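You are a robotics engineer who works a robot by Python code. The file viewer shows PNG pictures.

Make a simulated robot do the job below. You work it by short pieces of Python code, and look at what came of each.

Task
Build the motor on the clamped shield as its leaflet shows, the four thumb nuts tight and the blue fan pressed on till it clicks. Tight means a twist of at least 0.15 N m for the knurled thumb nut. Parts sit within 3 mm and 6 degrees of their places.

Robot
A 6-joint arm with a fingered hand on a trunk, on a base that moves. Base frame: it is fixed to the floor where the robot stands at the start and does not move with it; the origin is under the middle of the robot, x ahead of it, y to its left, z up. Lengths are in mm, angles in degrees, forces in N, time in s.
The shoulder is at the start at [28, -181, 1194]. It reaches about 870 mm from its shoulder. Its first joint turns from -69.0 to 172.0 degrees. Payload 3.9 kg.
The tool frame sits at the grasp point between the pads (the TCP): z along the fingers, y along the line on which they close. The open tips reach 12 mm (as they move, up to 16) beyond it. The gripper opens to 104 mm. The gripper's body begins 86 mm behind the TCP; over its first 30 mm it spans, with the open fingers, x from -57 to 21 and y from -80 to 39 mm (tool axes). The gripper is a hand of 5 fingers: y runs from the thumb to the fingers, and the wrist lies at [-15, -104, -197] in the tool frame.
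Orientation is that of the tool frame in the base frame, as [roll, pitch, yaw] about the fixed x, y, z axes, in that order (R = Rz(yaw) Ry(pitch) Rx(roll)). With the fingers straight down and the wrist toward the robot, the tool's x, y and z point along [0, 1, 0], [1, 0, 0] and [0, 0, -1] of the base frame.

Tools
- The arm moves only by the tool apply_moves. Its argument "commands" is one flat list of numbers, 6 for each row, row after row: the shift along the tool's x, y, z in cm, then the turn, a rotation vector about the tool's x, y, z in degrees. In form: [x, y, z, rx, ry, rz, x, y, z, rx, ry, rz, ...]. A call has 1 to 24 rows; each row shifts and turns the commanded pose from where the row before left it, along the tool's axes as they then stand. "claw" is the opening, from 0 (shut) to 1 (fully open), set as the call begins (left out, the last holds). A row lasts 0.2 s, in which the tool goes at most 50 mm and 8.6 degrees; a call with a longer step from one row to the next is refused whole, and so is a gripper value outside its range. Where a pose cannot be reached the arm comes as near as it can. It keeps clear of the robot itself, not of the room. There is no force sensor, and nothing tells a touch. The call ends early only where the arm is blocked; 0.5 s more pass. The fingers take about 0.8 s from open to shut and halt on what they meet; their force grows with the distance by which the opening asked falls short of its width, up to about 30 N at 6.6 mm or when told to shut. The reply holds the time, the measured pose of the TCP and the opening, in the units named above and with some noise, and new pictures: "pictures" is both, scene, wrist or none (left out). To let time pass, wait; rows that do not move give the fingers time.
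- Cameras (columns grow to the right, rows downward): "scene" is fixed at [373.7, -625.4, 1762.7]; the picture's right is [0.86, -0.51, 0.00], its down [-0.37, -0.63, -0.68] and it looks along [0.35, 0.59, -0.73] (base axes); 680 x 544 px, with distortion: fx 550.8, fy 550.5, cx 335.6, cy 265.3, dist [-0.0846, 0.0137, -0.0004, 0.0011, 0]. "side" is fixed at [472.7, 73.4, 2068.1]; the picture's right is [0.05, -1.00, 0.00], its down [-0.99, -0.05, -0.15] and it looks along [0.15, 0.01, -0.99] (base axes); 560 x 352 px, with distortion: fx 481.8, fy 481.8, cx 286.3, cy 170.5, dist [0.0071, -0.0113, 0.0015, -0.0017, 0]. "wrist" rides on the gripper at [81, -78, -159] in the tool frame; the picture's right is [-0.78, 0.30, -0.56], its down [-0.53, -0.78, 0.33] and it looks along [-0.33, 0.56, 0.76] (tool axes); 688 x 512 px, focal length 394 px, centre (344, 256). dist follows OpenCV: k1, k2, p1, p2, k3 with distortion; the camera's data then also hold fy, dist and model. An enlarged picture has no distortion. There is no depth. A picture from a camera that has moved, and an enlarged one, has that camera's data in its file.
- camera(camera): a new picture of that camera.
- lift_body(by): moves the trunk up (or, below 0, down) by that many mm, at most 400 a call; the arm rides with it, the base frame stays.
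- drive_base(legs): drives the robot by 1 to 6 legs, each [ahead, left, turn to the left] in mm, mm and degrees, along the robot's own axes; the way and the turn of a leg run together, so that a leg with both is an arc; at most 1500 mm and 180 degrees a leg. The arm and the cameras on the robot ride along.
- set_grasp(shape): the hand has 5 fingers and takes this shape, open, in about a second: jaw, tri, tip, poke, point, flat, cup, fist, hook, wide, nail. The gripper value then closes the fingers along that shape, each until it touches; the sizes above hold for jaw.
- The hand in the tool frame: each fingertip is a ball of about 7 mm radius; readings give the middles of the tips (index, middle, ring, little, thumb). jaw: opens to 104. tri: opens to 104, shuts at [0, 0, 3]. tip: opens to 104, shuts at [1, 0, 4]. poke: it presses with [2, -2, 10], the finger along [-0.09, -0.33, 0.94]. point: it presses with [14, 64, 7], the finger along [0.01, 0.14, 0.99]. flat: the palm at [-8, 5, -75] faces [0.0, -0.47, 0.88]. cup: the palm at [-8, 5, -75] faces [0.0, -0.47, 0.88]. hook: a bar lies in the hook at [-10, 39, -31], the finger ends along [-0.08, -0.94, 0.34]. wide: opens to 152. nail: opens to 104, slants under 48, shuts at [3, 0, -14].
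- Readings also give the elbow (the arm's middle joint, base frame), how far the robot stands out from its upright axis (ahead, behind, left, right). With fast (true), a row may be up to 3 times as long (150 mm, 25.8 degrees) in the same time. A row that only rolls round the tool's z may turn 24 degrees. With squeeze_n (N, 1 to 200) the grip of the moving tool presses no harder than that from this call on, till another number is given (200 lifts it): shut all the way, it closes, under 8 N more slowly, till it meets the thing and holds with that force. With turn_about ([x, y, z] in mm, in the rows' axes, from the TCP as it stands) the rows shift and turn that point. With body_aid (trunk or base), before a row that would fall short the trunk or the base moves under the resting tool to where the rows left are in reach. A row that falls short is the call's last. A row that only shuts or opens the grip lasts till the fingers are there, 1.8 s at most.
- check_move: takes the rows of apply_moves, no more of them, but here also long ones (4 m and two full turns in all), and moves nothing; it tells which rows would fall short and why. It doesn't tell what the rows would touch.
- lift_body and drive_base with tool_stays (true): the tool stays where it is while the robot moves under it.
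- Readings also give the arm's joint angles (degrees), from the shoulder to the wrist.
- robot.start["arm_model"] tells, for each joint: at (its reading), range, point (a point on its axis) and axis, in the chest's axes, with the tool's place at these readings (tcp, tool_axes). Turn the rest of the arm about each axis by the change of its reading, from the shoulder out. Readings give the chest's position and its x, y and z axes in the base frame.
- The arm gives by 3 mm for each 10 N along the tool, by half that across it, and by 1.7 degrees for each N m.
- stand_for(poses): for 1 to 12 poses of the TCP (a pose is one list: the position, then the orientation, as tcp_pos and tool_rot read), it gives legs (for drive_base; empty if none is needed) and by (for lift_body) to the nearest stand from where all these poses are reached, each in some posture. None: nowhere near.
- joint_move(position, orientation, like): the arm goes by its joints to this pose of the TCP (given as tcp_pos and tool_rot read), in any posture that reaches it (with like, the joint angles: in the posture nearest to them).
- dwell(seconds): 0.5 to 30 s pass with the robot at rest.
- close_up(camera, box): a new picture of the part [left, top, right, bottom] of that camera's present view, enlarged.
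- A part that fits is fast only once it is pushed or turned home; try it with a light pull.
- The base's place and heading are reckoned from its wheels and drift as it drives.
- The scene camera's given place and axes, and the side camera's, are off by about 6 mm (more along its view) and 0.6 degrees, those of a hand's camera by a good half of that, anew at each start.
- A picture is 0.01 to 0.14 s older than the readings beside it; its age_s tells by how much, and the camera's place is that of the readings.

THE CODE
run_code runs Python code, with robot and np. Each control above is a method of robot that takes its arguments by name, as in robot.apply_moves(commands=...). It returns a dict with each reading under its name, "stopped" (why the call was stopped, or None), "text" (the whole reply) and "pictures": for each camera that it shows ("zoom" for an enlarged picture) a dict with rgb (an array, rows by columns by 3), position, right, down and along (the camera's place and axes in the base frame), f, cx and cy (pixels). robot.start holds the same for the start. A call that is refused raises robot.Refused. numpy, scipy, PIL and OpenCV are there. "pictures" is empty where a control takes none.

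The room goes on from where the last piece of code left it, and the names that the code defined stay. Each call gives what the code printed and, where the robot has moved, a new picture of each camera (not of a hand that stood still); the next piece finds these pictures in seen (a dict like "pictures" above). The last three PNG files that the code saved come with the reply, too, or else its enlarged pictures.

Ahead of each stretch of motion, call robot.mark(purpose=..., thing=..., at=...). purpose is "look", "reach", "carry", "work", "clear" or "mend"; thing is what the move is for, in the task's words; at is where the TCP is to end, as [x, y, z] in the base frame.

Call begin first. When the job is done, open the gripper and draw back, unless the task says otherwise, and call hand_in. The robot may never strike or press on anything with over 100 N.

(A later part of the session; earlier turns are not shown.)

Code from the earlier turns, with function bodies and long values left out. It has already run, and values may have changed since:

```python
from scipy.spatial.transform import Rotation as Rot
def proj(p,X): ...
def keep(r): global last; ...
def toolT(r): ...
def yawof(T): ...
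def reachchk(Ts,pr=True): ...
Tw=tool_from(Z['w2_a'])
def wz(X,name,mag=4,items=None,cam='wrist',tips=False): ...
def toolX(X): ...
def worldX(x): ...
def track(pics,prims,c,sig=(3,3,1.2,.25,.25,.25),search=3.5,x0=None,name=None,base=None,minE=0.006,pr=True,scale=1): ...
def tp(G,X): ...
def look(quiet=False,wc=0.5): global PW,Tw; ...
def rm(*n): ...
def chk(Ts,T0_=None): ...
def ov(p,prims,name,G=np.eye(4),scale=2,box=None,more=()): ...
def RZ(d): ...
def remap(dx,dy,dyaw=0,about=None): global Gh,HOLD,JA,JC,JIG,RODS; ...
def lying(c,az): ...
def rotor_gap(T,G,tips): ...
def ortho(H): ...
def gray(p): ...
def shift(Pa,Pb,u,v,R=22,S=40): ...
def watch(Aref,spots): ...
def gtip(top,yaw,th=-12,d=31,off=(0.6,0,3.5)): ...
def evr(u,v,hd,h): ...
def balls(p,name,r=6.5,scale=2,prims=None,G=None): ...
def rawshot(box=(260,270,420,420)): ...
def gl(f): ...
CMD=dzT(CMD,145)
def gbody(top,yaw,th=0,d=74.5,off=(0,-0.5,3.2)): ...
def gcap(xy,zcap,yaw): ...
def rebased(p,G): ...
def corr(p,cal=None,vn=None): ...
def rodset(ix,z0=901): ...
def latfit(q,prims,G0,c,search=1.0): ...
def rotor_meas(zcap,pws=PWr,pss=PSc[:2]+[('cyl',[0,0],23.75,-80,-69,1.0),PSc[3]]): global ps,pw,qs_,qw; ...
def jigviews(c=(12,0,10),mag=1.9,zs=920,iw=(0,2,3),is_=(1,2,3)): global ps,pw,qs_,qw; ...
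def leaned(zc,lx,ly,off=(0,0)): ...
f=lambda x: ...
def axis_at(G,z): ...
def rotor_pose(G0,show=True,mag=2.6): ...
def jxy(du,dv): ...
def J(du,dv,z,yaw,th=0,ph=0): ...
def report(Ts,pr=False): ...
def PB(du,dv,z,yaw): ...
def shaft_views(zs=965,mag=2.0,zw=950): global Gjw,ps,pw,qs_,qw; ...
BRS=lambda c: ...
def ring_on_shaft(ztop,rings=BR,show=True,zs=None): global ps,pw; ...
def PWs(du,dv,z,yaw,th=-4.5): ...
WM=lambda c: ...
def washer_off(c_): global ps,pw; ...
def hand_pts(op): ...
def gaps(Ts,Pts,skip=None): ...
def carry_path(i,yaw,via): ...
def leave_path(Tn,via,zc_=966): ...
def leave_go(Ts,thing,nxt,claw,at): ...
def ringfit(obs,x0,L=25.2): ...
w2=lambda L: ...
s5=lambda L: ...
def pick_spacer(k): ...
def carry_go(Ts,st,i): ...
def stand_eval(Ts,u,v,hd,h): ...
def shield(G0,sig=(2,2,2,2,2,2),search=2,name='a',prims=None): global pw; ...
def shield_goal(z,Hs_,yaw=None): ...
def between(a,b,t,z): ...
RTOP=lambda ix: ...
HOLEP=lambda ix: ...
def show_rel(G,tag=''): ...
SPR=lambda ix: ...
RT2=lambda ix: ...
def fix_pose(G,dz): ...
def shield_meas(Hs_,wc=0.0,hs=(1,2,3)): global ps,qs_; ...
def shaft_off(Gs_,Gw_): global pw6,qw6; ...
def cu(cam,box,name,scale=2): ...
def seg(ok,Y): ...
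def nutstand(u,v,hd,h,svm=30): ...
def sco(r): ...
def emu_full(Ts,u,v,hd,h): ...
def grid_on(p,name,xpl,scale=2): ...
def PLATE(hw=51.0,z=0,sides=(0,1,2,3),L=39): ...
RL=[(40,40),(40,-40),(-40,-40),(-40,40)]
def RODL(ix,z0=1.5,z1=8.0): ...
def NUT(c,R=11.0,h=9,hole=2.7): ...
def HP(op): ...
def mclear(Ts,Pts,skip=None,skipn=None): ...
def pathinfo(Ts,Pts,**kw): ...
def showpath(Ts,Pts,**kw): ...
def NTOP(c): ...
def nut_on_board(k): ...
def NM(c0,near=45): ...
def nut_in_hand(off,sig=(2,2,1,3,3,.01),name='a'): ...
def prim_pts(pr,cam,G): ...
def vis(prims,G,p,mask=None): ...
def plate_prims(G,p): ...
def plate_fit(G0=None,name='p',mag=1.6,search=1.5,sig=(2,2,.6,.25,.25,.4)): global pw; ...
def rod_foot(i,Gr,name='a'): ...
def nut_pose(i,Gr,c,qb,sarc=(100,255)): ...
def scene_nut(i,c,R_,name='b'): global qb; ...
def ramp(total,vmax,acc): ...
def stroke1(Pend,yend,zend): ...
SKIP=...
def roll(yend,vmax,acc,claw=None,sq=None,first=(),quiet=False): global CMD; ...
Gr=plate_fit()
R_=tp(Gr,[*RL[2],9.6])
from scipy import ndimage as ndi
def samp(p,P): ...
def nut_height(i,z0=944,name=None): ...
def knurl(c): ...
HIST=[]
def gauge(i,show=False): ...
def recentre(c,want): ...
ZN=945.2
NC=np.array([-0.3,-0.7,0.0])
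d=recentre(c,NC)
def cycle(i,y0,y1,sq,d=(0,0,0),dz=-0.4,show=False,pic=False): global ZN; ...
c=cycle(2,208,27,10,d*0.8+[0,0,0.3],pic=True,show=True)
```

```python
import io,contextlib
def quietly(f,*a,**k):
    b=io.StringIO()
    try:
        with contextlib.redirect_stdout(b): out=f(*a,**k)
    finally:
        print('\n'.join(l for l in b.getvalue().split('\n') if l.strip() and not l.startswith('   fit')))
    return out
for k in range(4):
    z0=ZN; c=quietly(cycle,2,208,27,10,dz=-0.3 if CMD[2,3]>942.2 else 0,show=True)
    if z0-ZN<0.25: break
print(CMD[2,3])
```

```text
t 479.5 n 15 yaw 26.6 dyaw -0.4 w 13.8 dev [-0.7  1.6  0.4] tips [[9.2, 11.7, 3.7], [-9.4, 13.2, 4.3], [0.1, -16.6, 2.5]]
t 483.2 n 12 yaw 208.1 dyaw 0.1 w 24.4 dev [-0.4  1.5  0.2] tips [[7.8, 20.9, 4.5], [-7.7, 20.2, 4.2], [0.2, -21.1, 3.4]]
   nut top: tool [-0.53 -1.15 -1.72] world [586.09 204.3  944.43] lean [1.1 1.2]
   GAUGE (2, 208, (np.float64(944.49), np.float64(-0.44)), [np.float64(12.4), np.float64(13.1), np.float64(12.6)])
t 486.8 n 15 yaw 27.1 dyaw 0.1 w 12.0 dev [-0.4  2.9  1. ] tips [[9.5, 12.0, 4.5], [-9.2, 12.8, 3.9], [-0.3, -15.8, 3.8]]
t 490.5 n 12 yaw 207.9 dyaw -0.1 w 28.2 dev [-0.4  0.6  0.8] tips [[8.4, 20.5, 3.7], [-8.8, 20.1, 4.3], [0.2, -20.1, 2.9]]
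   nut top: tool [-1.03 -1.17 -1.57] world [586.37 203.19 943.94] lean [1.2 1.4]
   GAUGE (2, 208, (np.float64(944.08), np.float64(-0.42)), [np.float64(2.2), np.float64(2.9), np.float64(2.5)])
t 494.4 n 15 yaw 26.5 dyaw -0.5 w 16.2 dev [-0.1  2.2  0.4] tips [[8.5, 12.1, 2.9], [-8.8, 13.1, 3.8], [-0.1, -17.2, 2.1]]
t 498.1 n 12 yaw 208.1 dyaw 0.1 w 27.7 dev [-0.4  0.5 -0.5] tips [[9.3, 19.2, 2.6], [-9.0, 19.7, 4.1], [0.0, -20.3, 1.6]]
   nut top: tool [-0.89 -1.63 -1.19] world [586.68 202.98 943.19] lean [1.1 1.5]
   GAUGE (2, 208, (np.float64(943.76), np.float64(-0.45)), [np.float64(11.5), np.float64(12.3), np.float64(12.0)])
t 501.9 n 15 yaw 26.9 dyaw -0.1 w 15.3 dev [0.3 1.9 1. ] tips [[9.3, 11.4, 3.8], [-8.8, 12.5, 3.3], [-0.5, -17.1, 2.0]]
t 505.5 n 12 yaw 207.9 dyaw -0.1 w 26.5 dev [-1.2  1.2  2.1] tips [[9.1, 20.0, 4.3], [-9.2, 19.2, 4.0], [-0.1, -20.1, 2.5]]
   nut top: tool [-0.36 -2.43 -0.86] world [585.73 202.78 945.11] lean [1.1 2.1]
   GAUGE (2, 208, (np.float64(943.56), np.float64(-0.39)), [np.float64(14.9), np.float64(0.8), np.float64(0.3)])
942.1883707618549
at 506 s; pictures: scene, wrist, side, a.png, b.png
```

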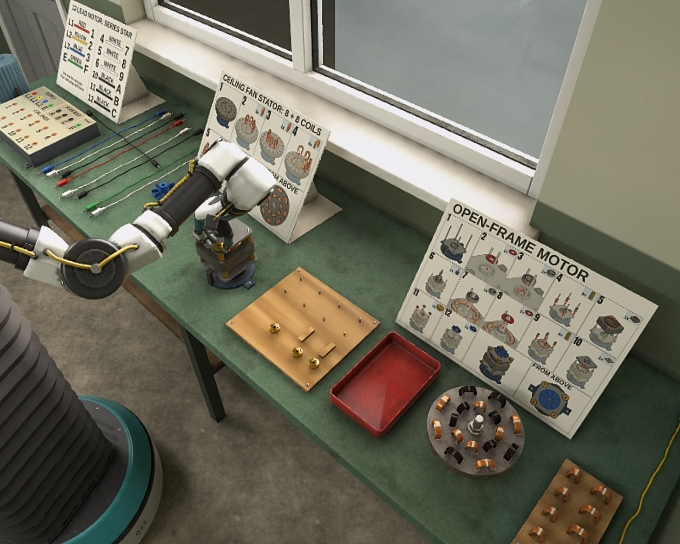

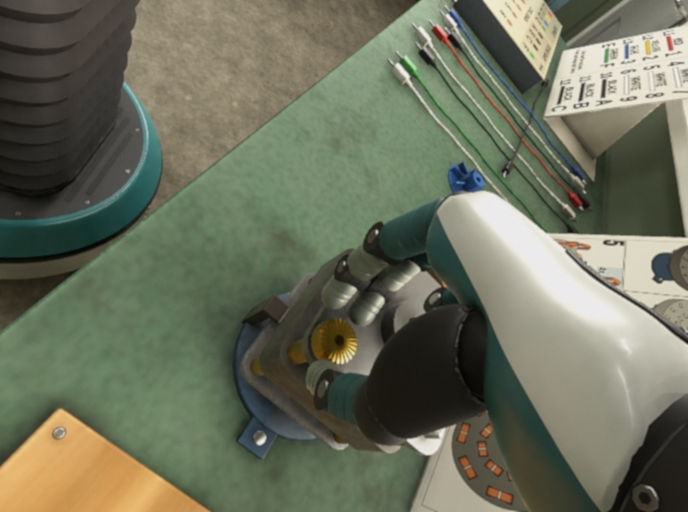

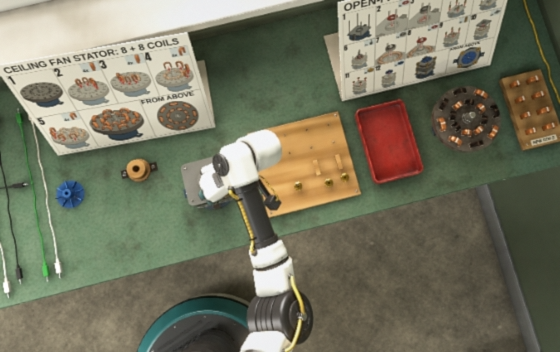

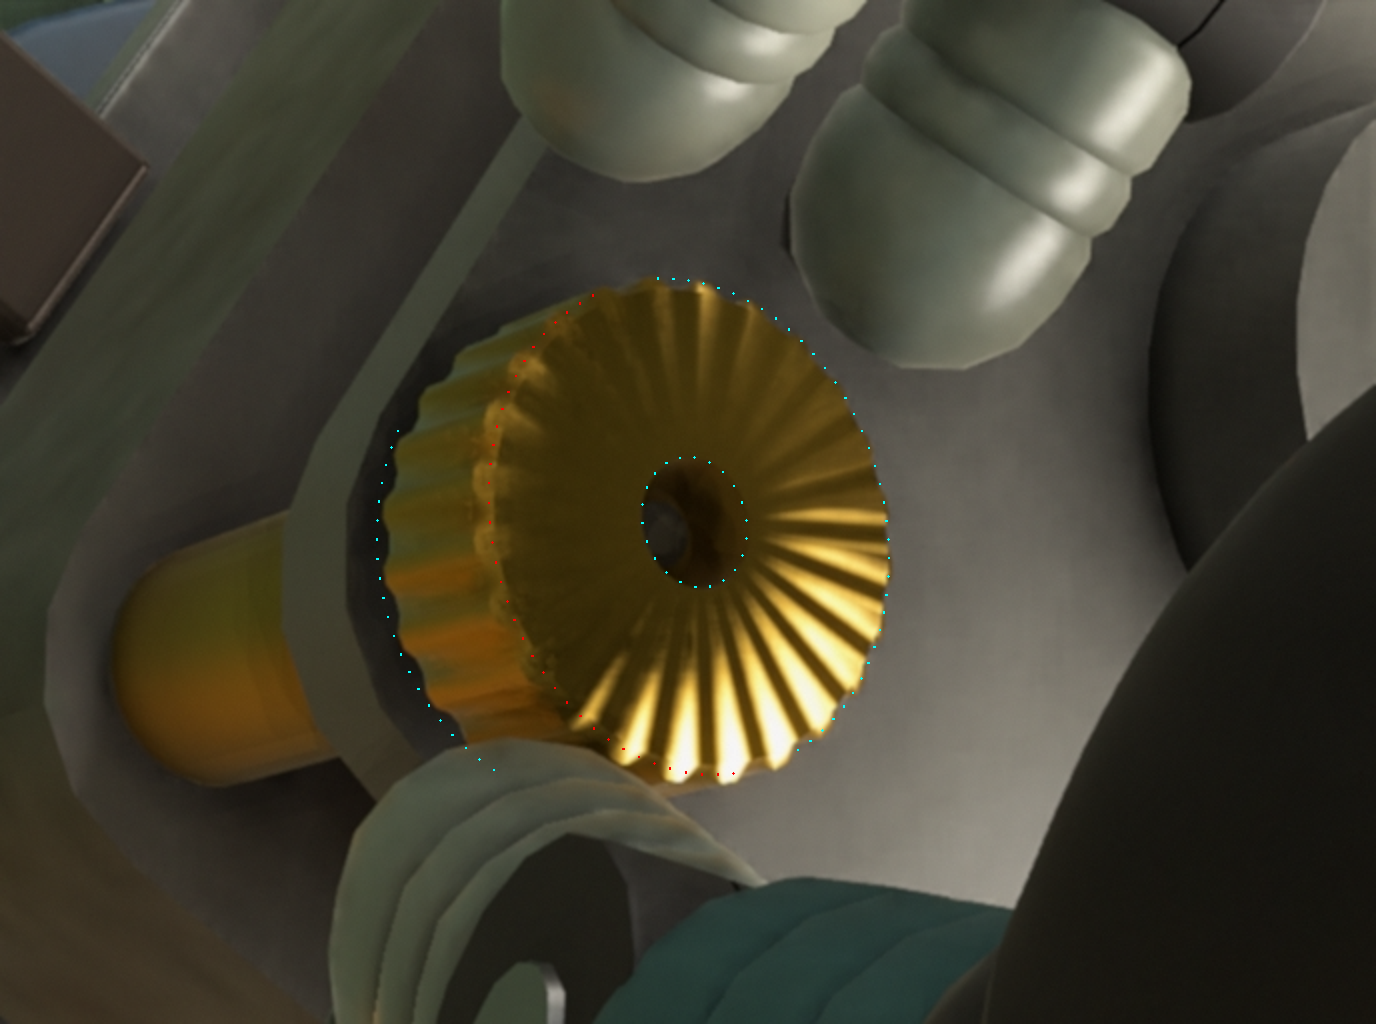

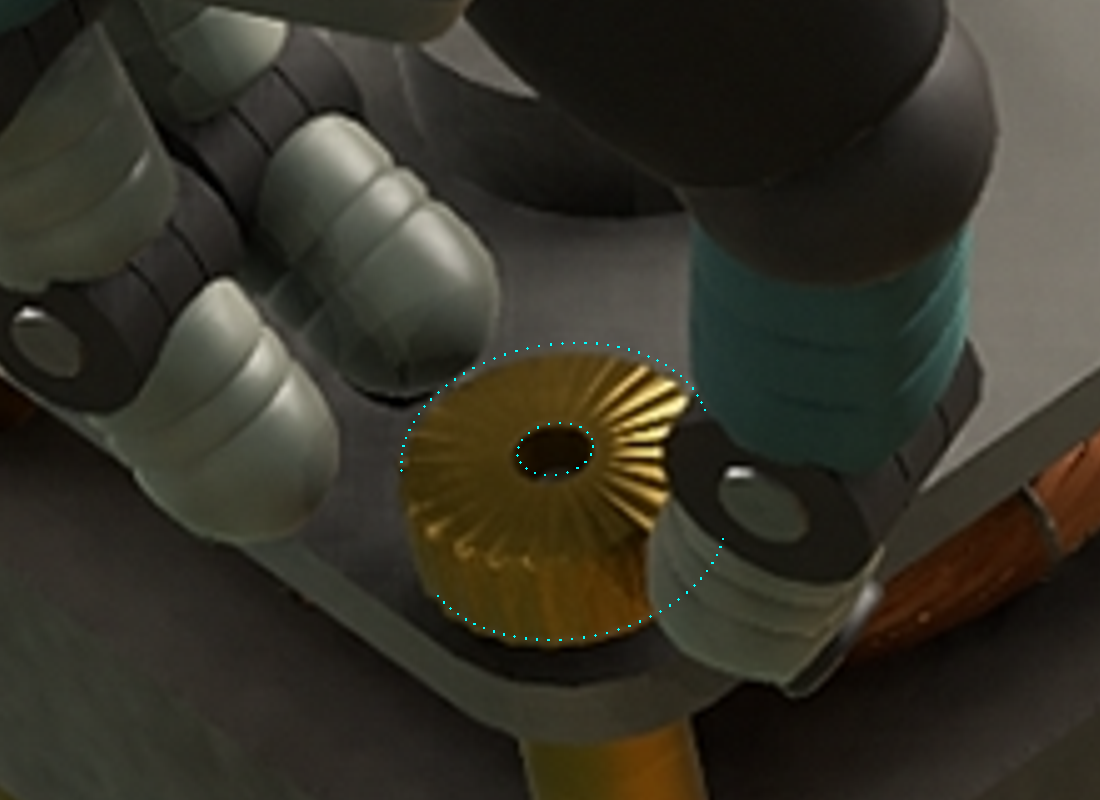

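```python
SC={}
def nut_z(i,z0,name=None):
    """height of the nut on rod i by its outline in the scene picture"""
    pb=wz([*RODS[i],945],'x',6,cam='scene'); rm('x'); q=rebased(pb,np.eye(4)); c0=np.r_[RODS[i]+[-0.4,0.1],z0]; out=[]
    for M in ([('circ',c0,10.3,(50,150))],[('circ',c0-[0,0,8.8],10.9,(215,285))],[('circ',c0,2.85)]):
        G=track([q],M,c0,sig=(.02,.02,2,.01,.01,.01),search=0,pr=False); out.append(round(float(tp(G,c0)[2]),2))
    SC.setdefault(i,[]).append(q); return out
print(nut_z(2,ZN))
def phase():
    look(True,wc=0); c,n=nut_in_hand([NC[0],NC[1],CMD[2,3]+0.5-ZN],sig=(2,2,.3,2,2,.01),name='e'); k=knurl(c); print('   knurl',[float(x) for x in k],'rot',np.degrees(Rot.from_matrix(Tw[:3,:3]@CMD[:3,:3].T).as_rotvec()).round(2)); return k
k0=quietly(phase)
r=roll(208-37.5,12,7,claw=0,sq=22,first=[(0,0,0)]); k1=quietly(phase)
```

```text
[943.36, 943.32, 943.2]
   nut top: tool [-0.45 -2.35 -0.71] world [585.77 202.9  944.96] lean [1.3 1.9]
   knurl [14.9, 0.8, 0.2] rot [ 0.44  0.26 -0.13]
t 508.5 n 6 yaw 170.6 dyaw 0.1 w 14.1 dev [-2.   1.   1.6] tips [[8.5, 12.8, 3.9], [-9.3, 13.1, 4.0], [1.1, -16.3, 2.8]]
   nut top: tool [-0.63 -1.23 -0.7 ] world [584.86 203.21 944.08] lean [2.2 1.4]
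   knurl [7.4, 8.4, 1.5] rot [ 0.52  0.13 -0.01]
at 508 s; pictures: scene, wrist, side, e.png
```

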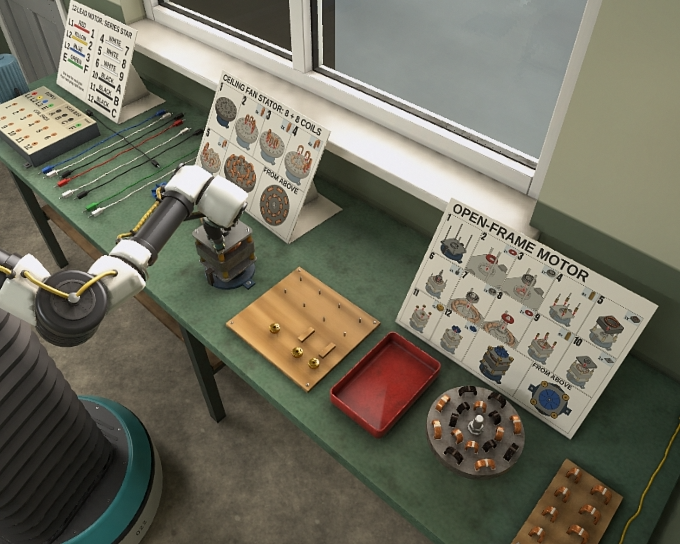

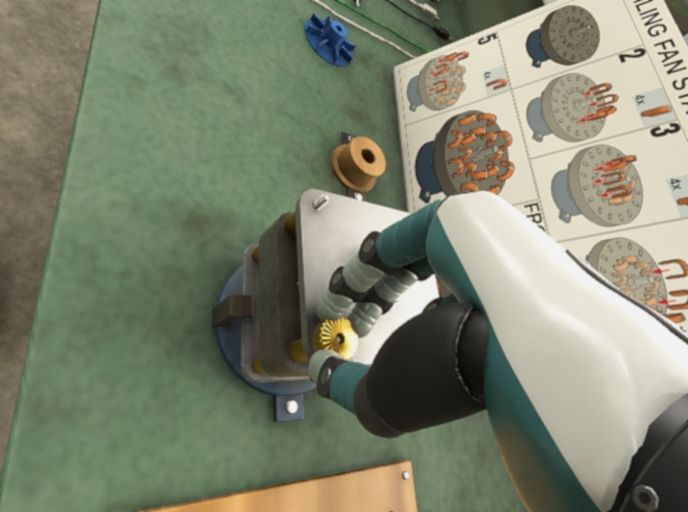

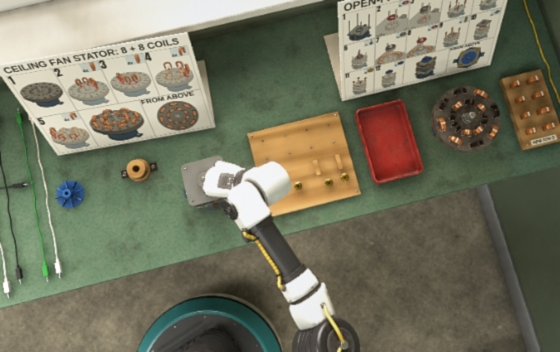

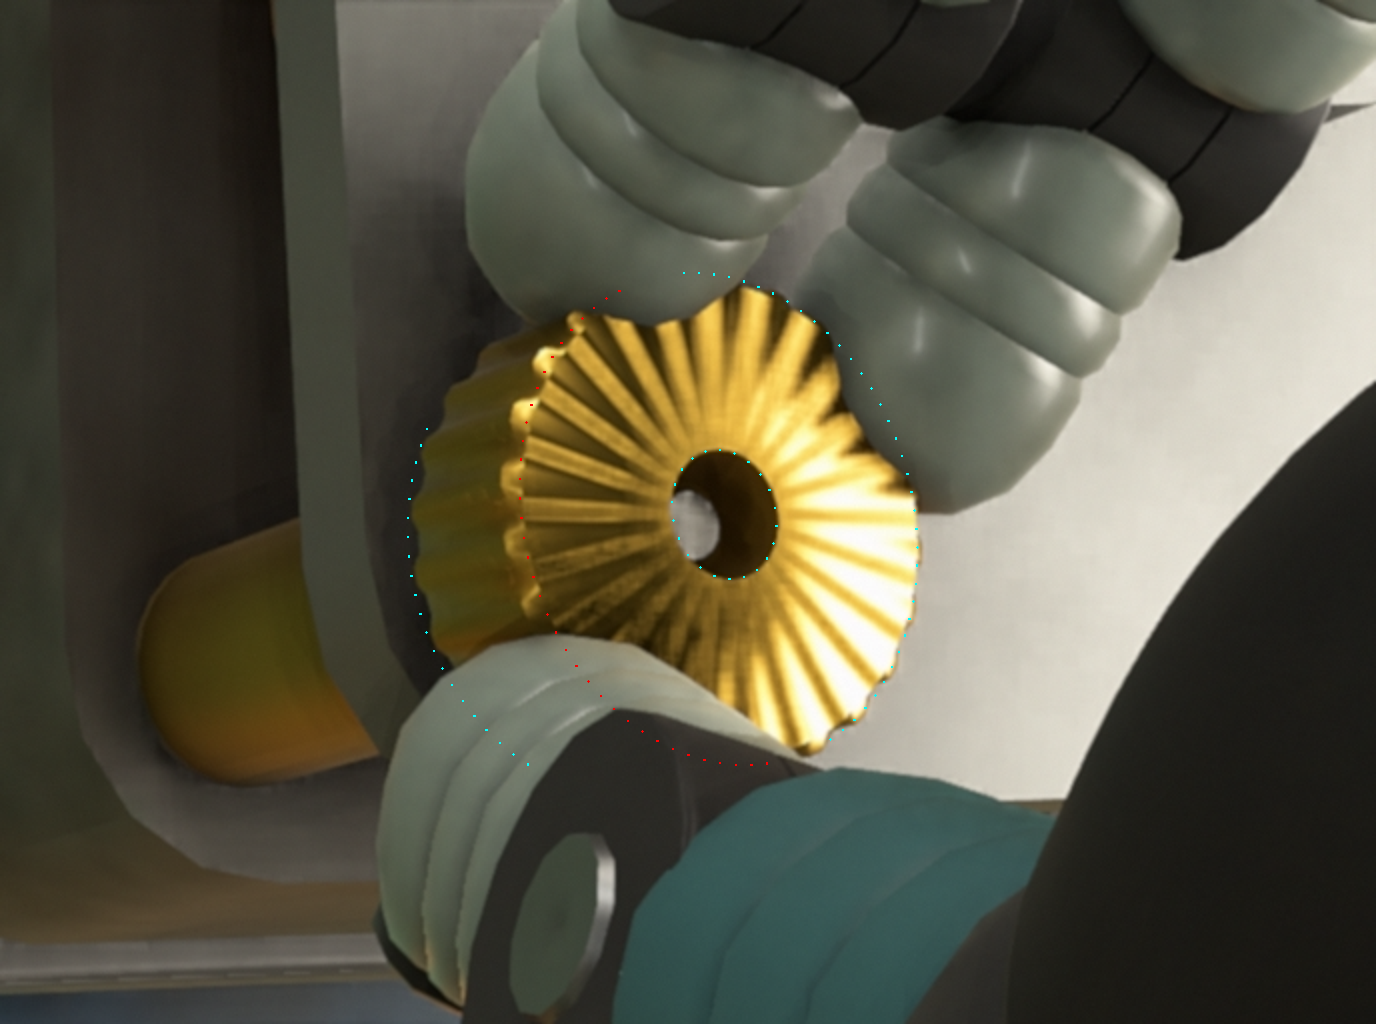

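```python
r=roll(170.5-67.5,16,7); k2=quietly(phase)
if abs((k2[1]-k1[1]+67.5+7.5)%15-7.5)<2:
    r=roll(28,16,7); k3=quietly(phase)
```

```text
t 510.3 n 7 yaw 102.5 dyaw -0.5 w 13.1 dev [0.3 1.5 0.5] tips [[8.5, 12.8, 3.9], [-9.1, 12.3, 4.1], [1.3, -15.0, 2.2]]
   nut top: tool [ 0.02 -1.48 -0.72] world [585.34 204.4  942.92] lean [ 0.8 -1. ]
   knurl [14.5, 14.6, 6.3] rot [ 0.45 -0.04 -0.52]
t 512.1 n 7 yaw 27.7 dyaw -0.3 w 12.6 dev [1.3 1.2 0.5] tips [[8.3, 10.5, 3.1], [-10.6, 12.0, 3.3], [-0.1, -16.5, 2.3]]
   nut top: tool [-0.93 -2.15 -0.71] world [586.09 206.07 943.29] lean [-0.4 -1.3]
   knurl [1.9, 3.9, 3.8] rot [ 0.25 -0.24 -0.32]
at 512 s; pictures: scene, wrist, side, e.png
```

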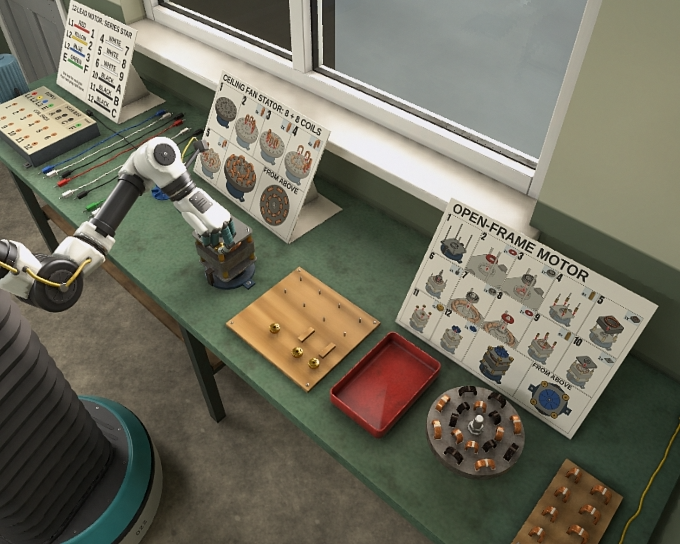

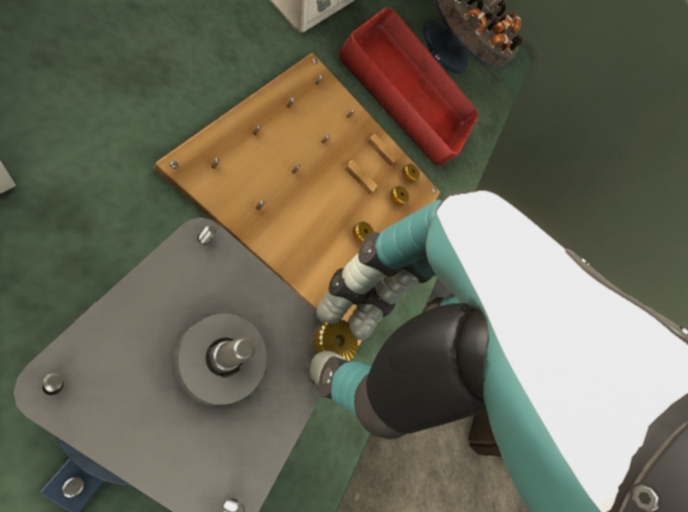

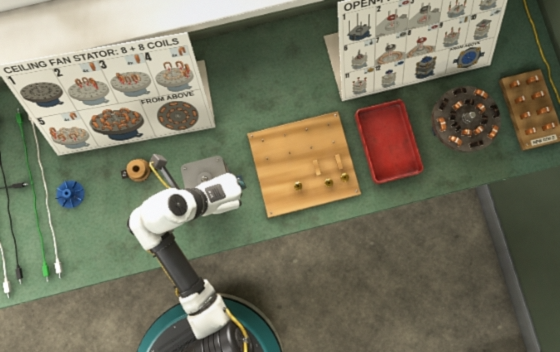

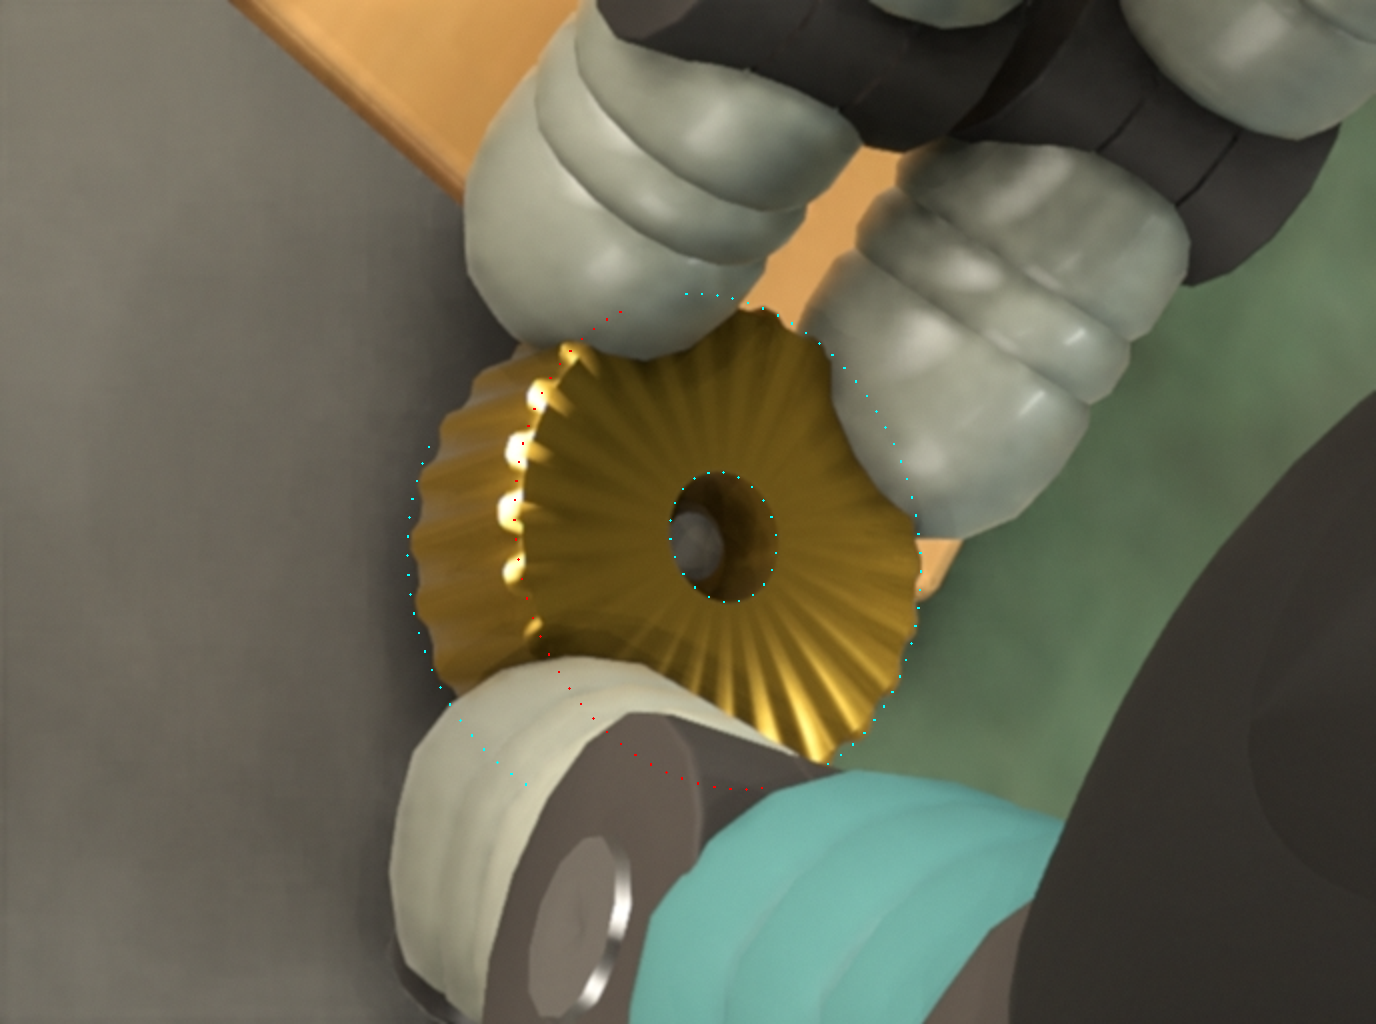

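```python
r=roll(208,22,9,claw=0.25,first=[(0,0,0)]); print(nut_z(2,ZN-0.3),nut_height(2,ZN-0.3)); ZN=943.0
k0=quietly(phase)
r=roll(208-37.5,12,7,claw=0,sq=24,first=[(0,0,0)]); k1=quietly(phase)
```

```text
t 515.7 n 12 yaw 207.7 dyaw -0.3 w 27.4 dev [ 0.  -0.4  1.2] tips [[7.7, 20.5, 4.4], [-8.0, 20.0, 3.2], [0.2, -20.5, 2.7]]
[942.94, 942.9, 942.66] (np.float64(943.33), np.float64(-0.41))
   nut top: tool [ 0.   -1.16 -0.12] world [586.04 202.69 943.31] lean [1.2 1.5]
   knurl [4.0, 4.6, 4.1] rot [ 0.47  0.31 -0.36]
t 517.7 n 6 yaw 170.3 dyaw -0.2 w 12.8 dev [-0.6 -0.8  1.1] tips [[8.9, 11.5, 3.9], [-8.9, 14.2, 3.8], [0.0, -15.4, 2.9]]
   nut top: tool [-0.22 -0.68 -0.12] world [585.29 202.89 943.58] lean [2.2 0.9]
   knurl [14.9, 14.3, 7.7] rot [ 0.32  0.28 -0.2 ]
at 518 s; pictures: scene, wrist, side, e.png
```

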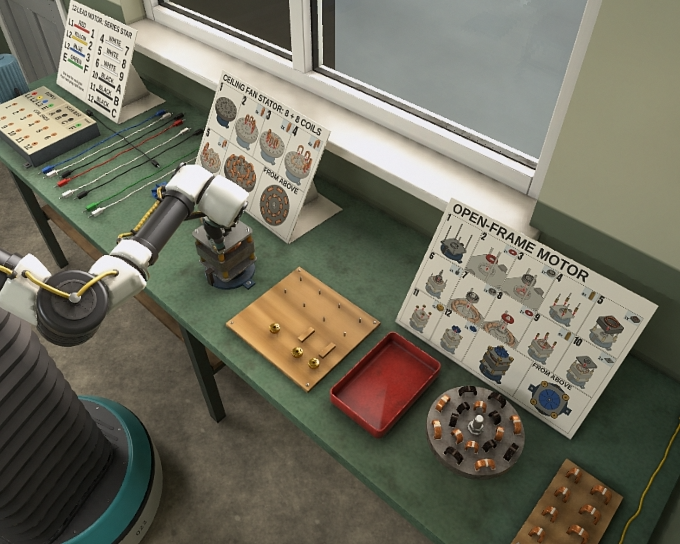

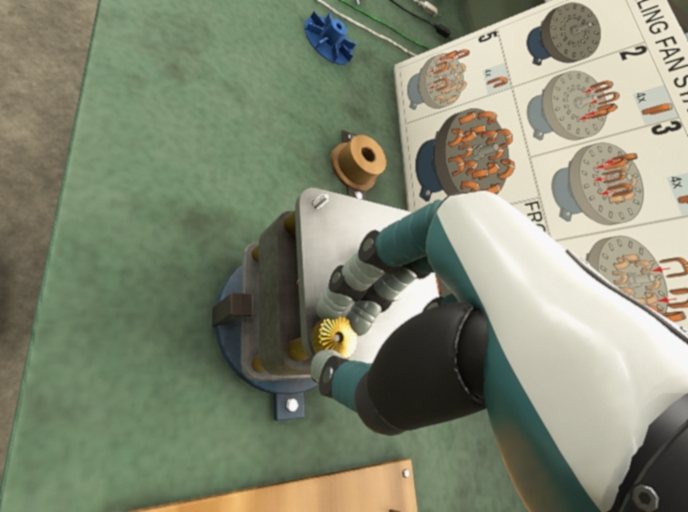

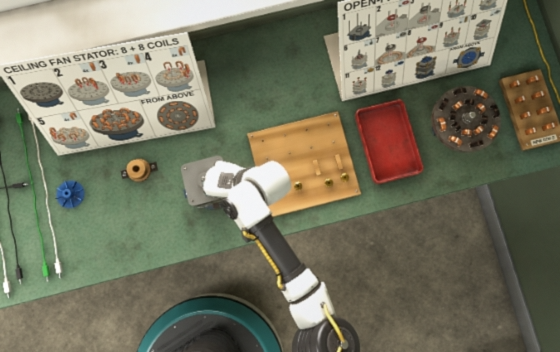

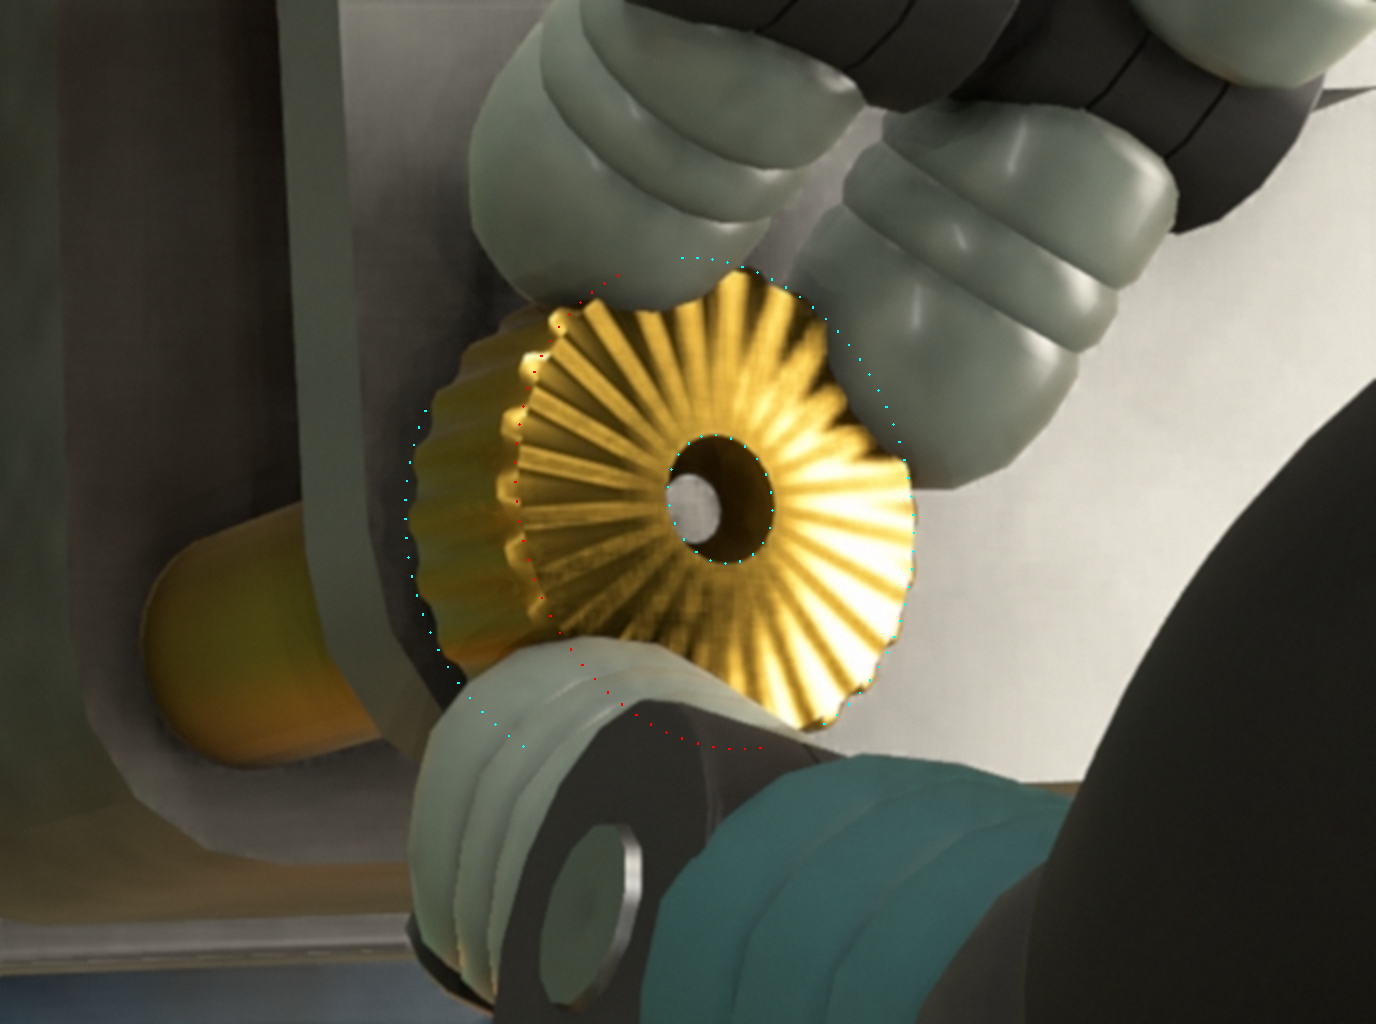

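```python
r=roll(170.5-22.5,9,6); k2=quietly(phase)
```

```text
t 518.9 n 4 yaw 147.9 dyaw -0.1 w 12.8 dev [-0.9 -0.6  0.9] tips [[8.9, 11.5, 3.9], [-9.8, 13.2, 4.1], [0.0, -15.4, 2.9]]
   nut top: tool [-0.07 -0.59 -0.09] world [585.41 203.69 942.92] lean [2.1 0. ]
   knurl [6.5, 7.6, 14.7] rot [ 0.52  0.13 -0.11]
at 519 s; pictures: scene, wrist, side, e.png
```

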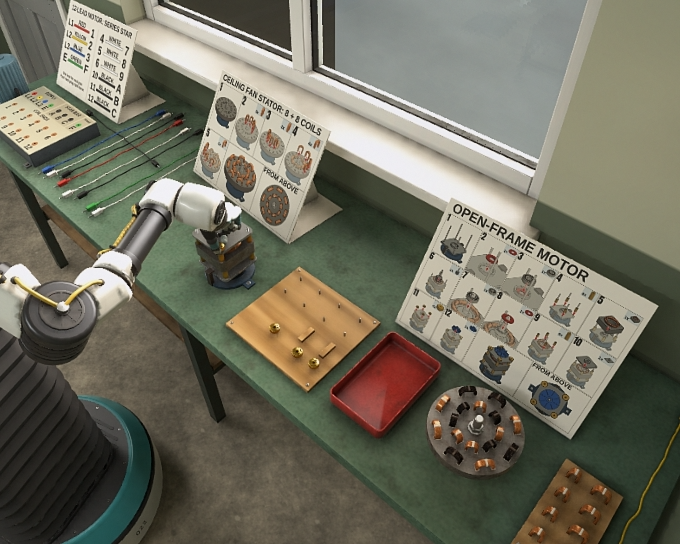

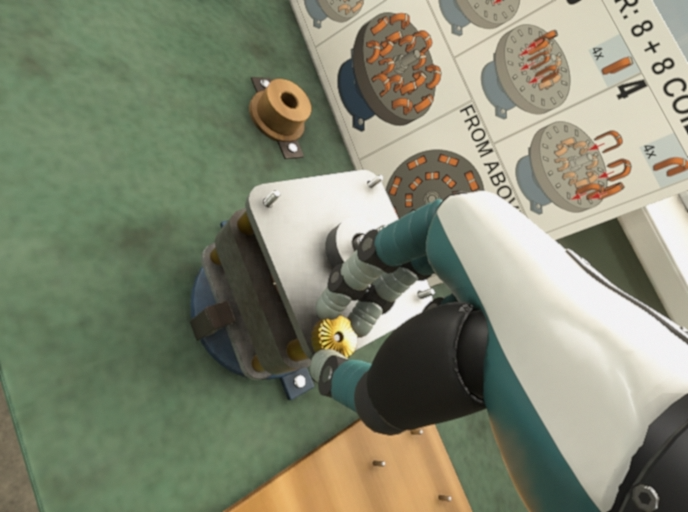

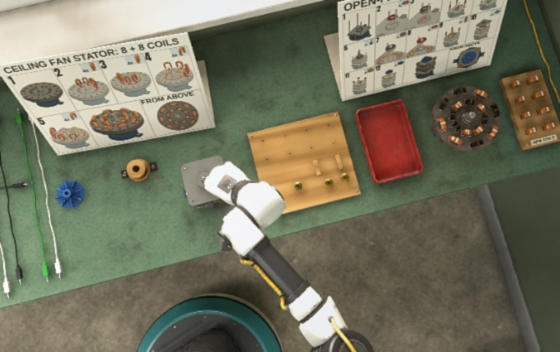

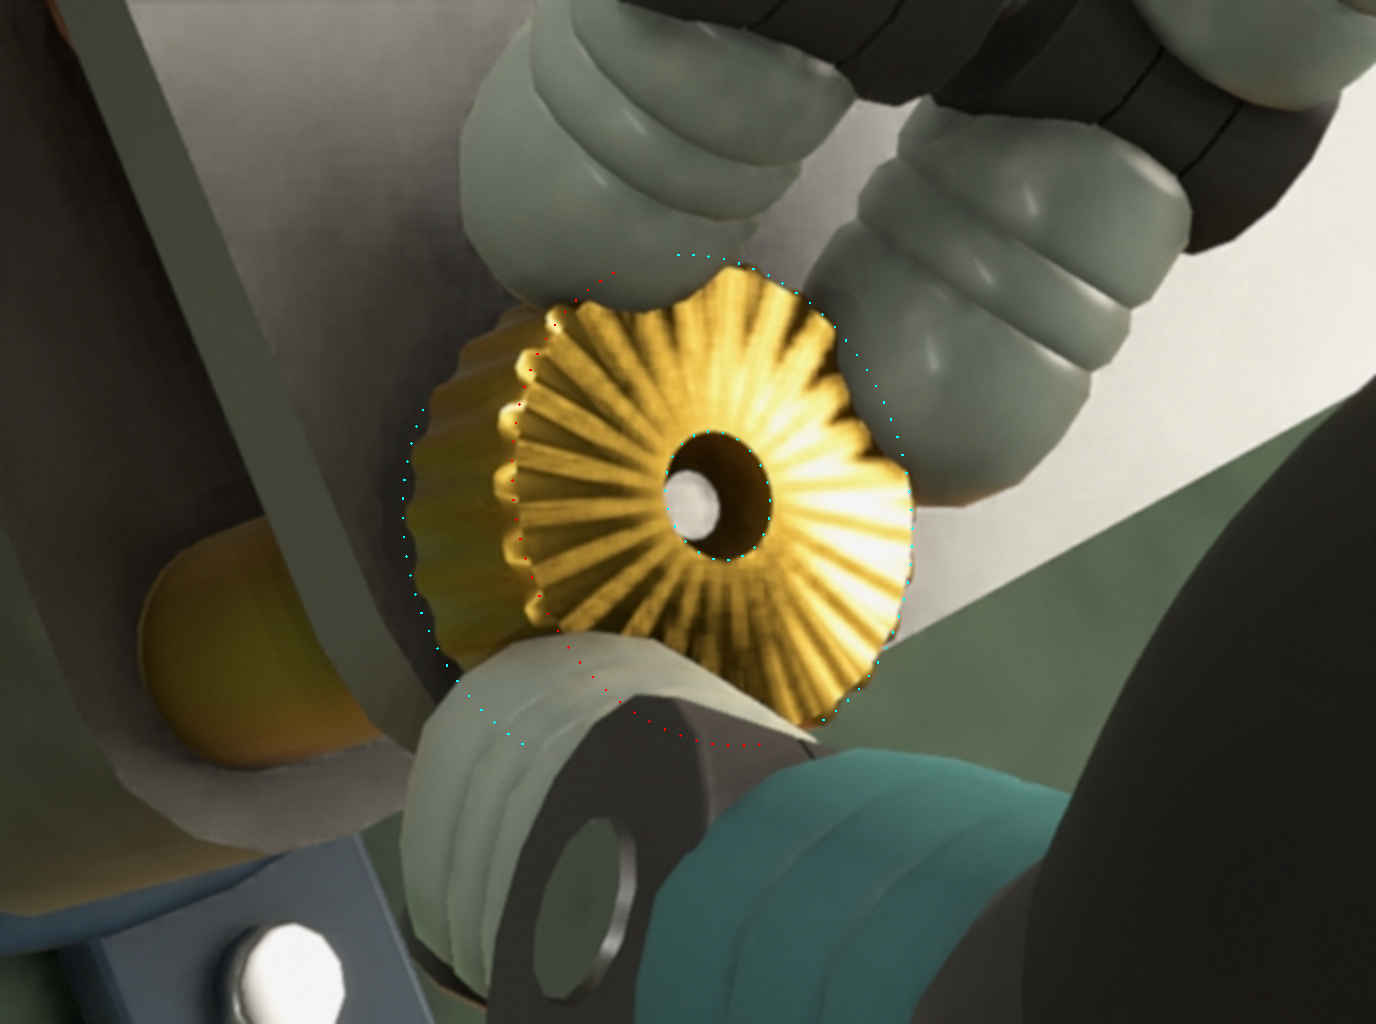

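```python
r=roll(148-52.5,16,7); k3=quietly(phase)
lag=(k3[1]-k2[1]+52.5+7.5)%15-7.5; print(lag)
if abs(lag)<1.8:
    r=roll(28,16,7); k4=quietly(phase); print((k4[1]-k3[1]+67.5+7.5)%15-7.5)
```

```text
t 520.5 n 6 yaw 95.4 dyaw -0.1 w 12.7 dev [-1.3 -0.1  1.1] tips [[8.6, 11.8, 3.1], [-9.0, 13.1, 3.9], [0.0, -15.4, 2.9]]
   nut top: tool [ 0.56 -0.69 -0.16] world [584.69 204.18 943.37] lean [ 1.2 -1.1]
   knurl [3.6, 2.5, 4.2] rot [ 0.66  0.15 -0.17]
2.3999999999999986
at 521 s; pictures: scene, wrist, side, e.png
```

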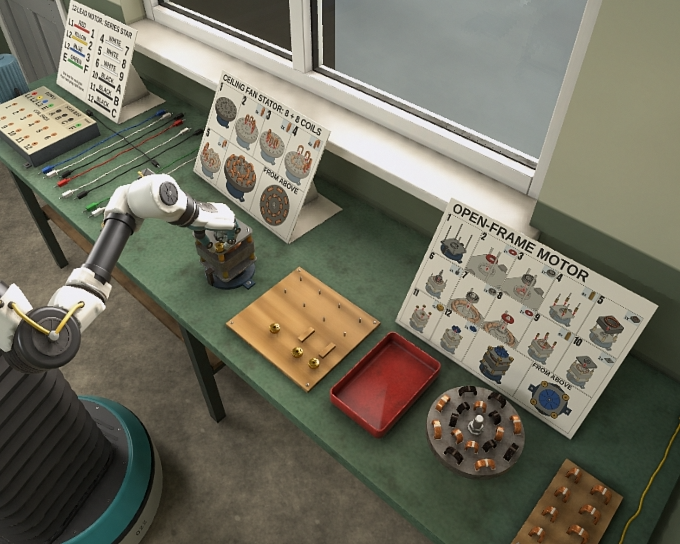

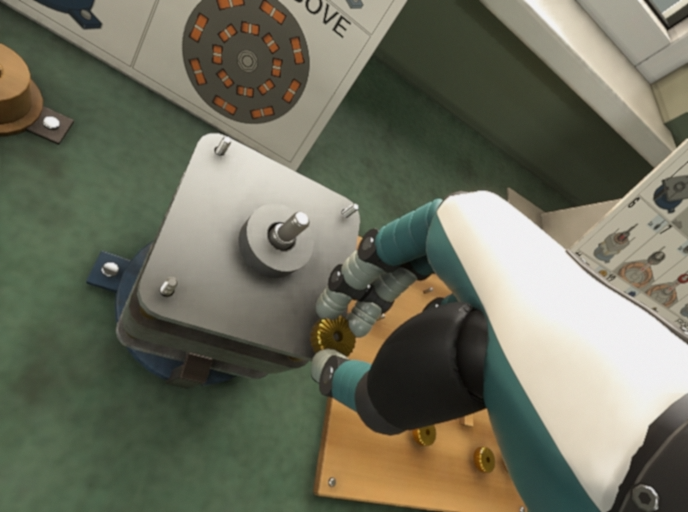

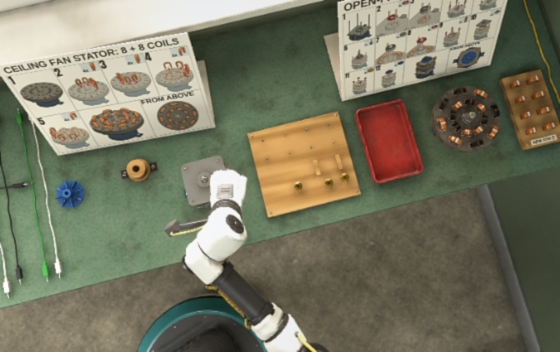

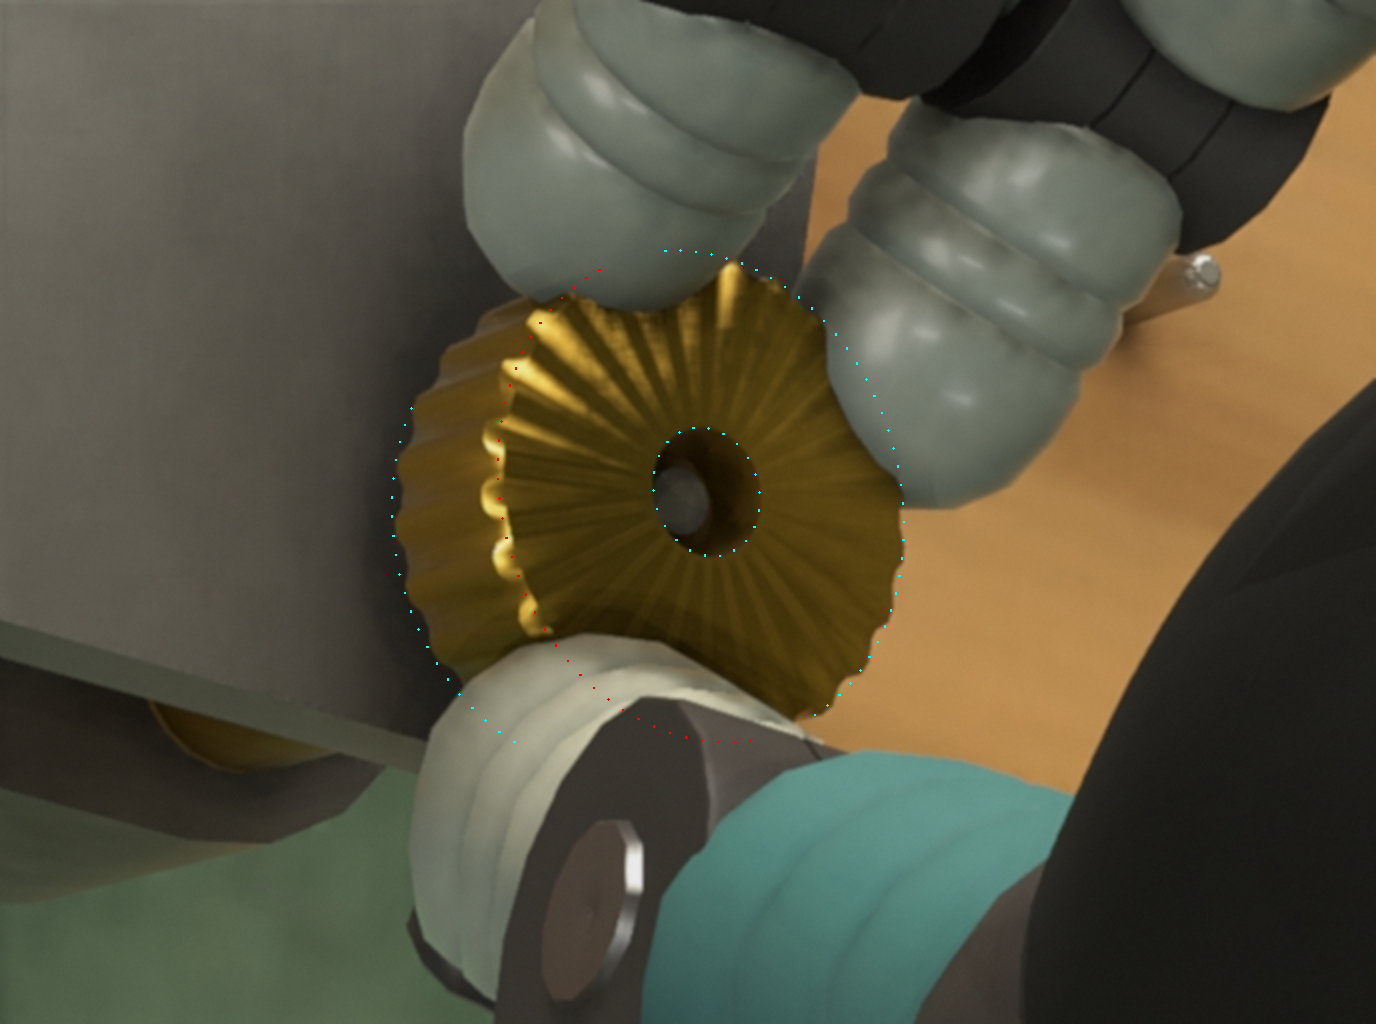

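```python
r=roll(28,14,7); k4=quietly(phase); print((k4[1]-k3[1]+67.5+7.5)%15-7.5)
```

```text
t 522.4 n 7 yaw 27.6 dyaw -0.4 w 12.0 dev [0.6 1.1 0.3] tips [[8.2, 12.0, 4.2], [-8.8, 11.6, 3.4], [-2.3, -15.7, 2.9]]
   nut top: tool [-0.   -1.68 -0.1 ] world [586.14 205.44 942.97] lean [-0.2  0.1]
   knurl [3.6, 6.7, 5.3] rot [ 0.24 -0.09 -0.47]
-3.299999999999997
at 522 s; pictures: scene, wrist, side, e.png
```

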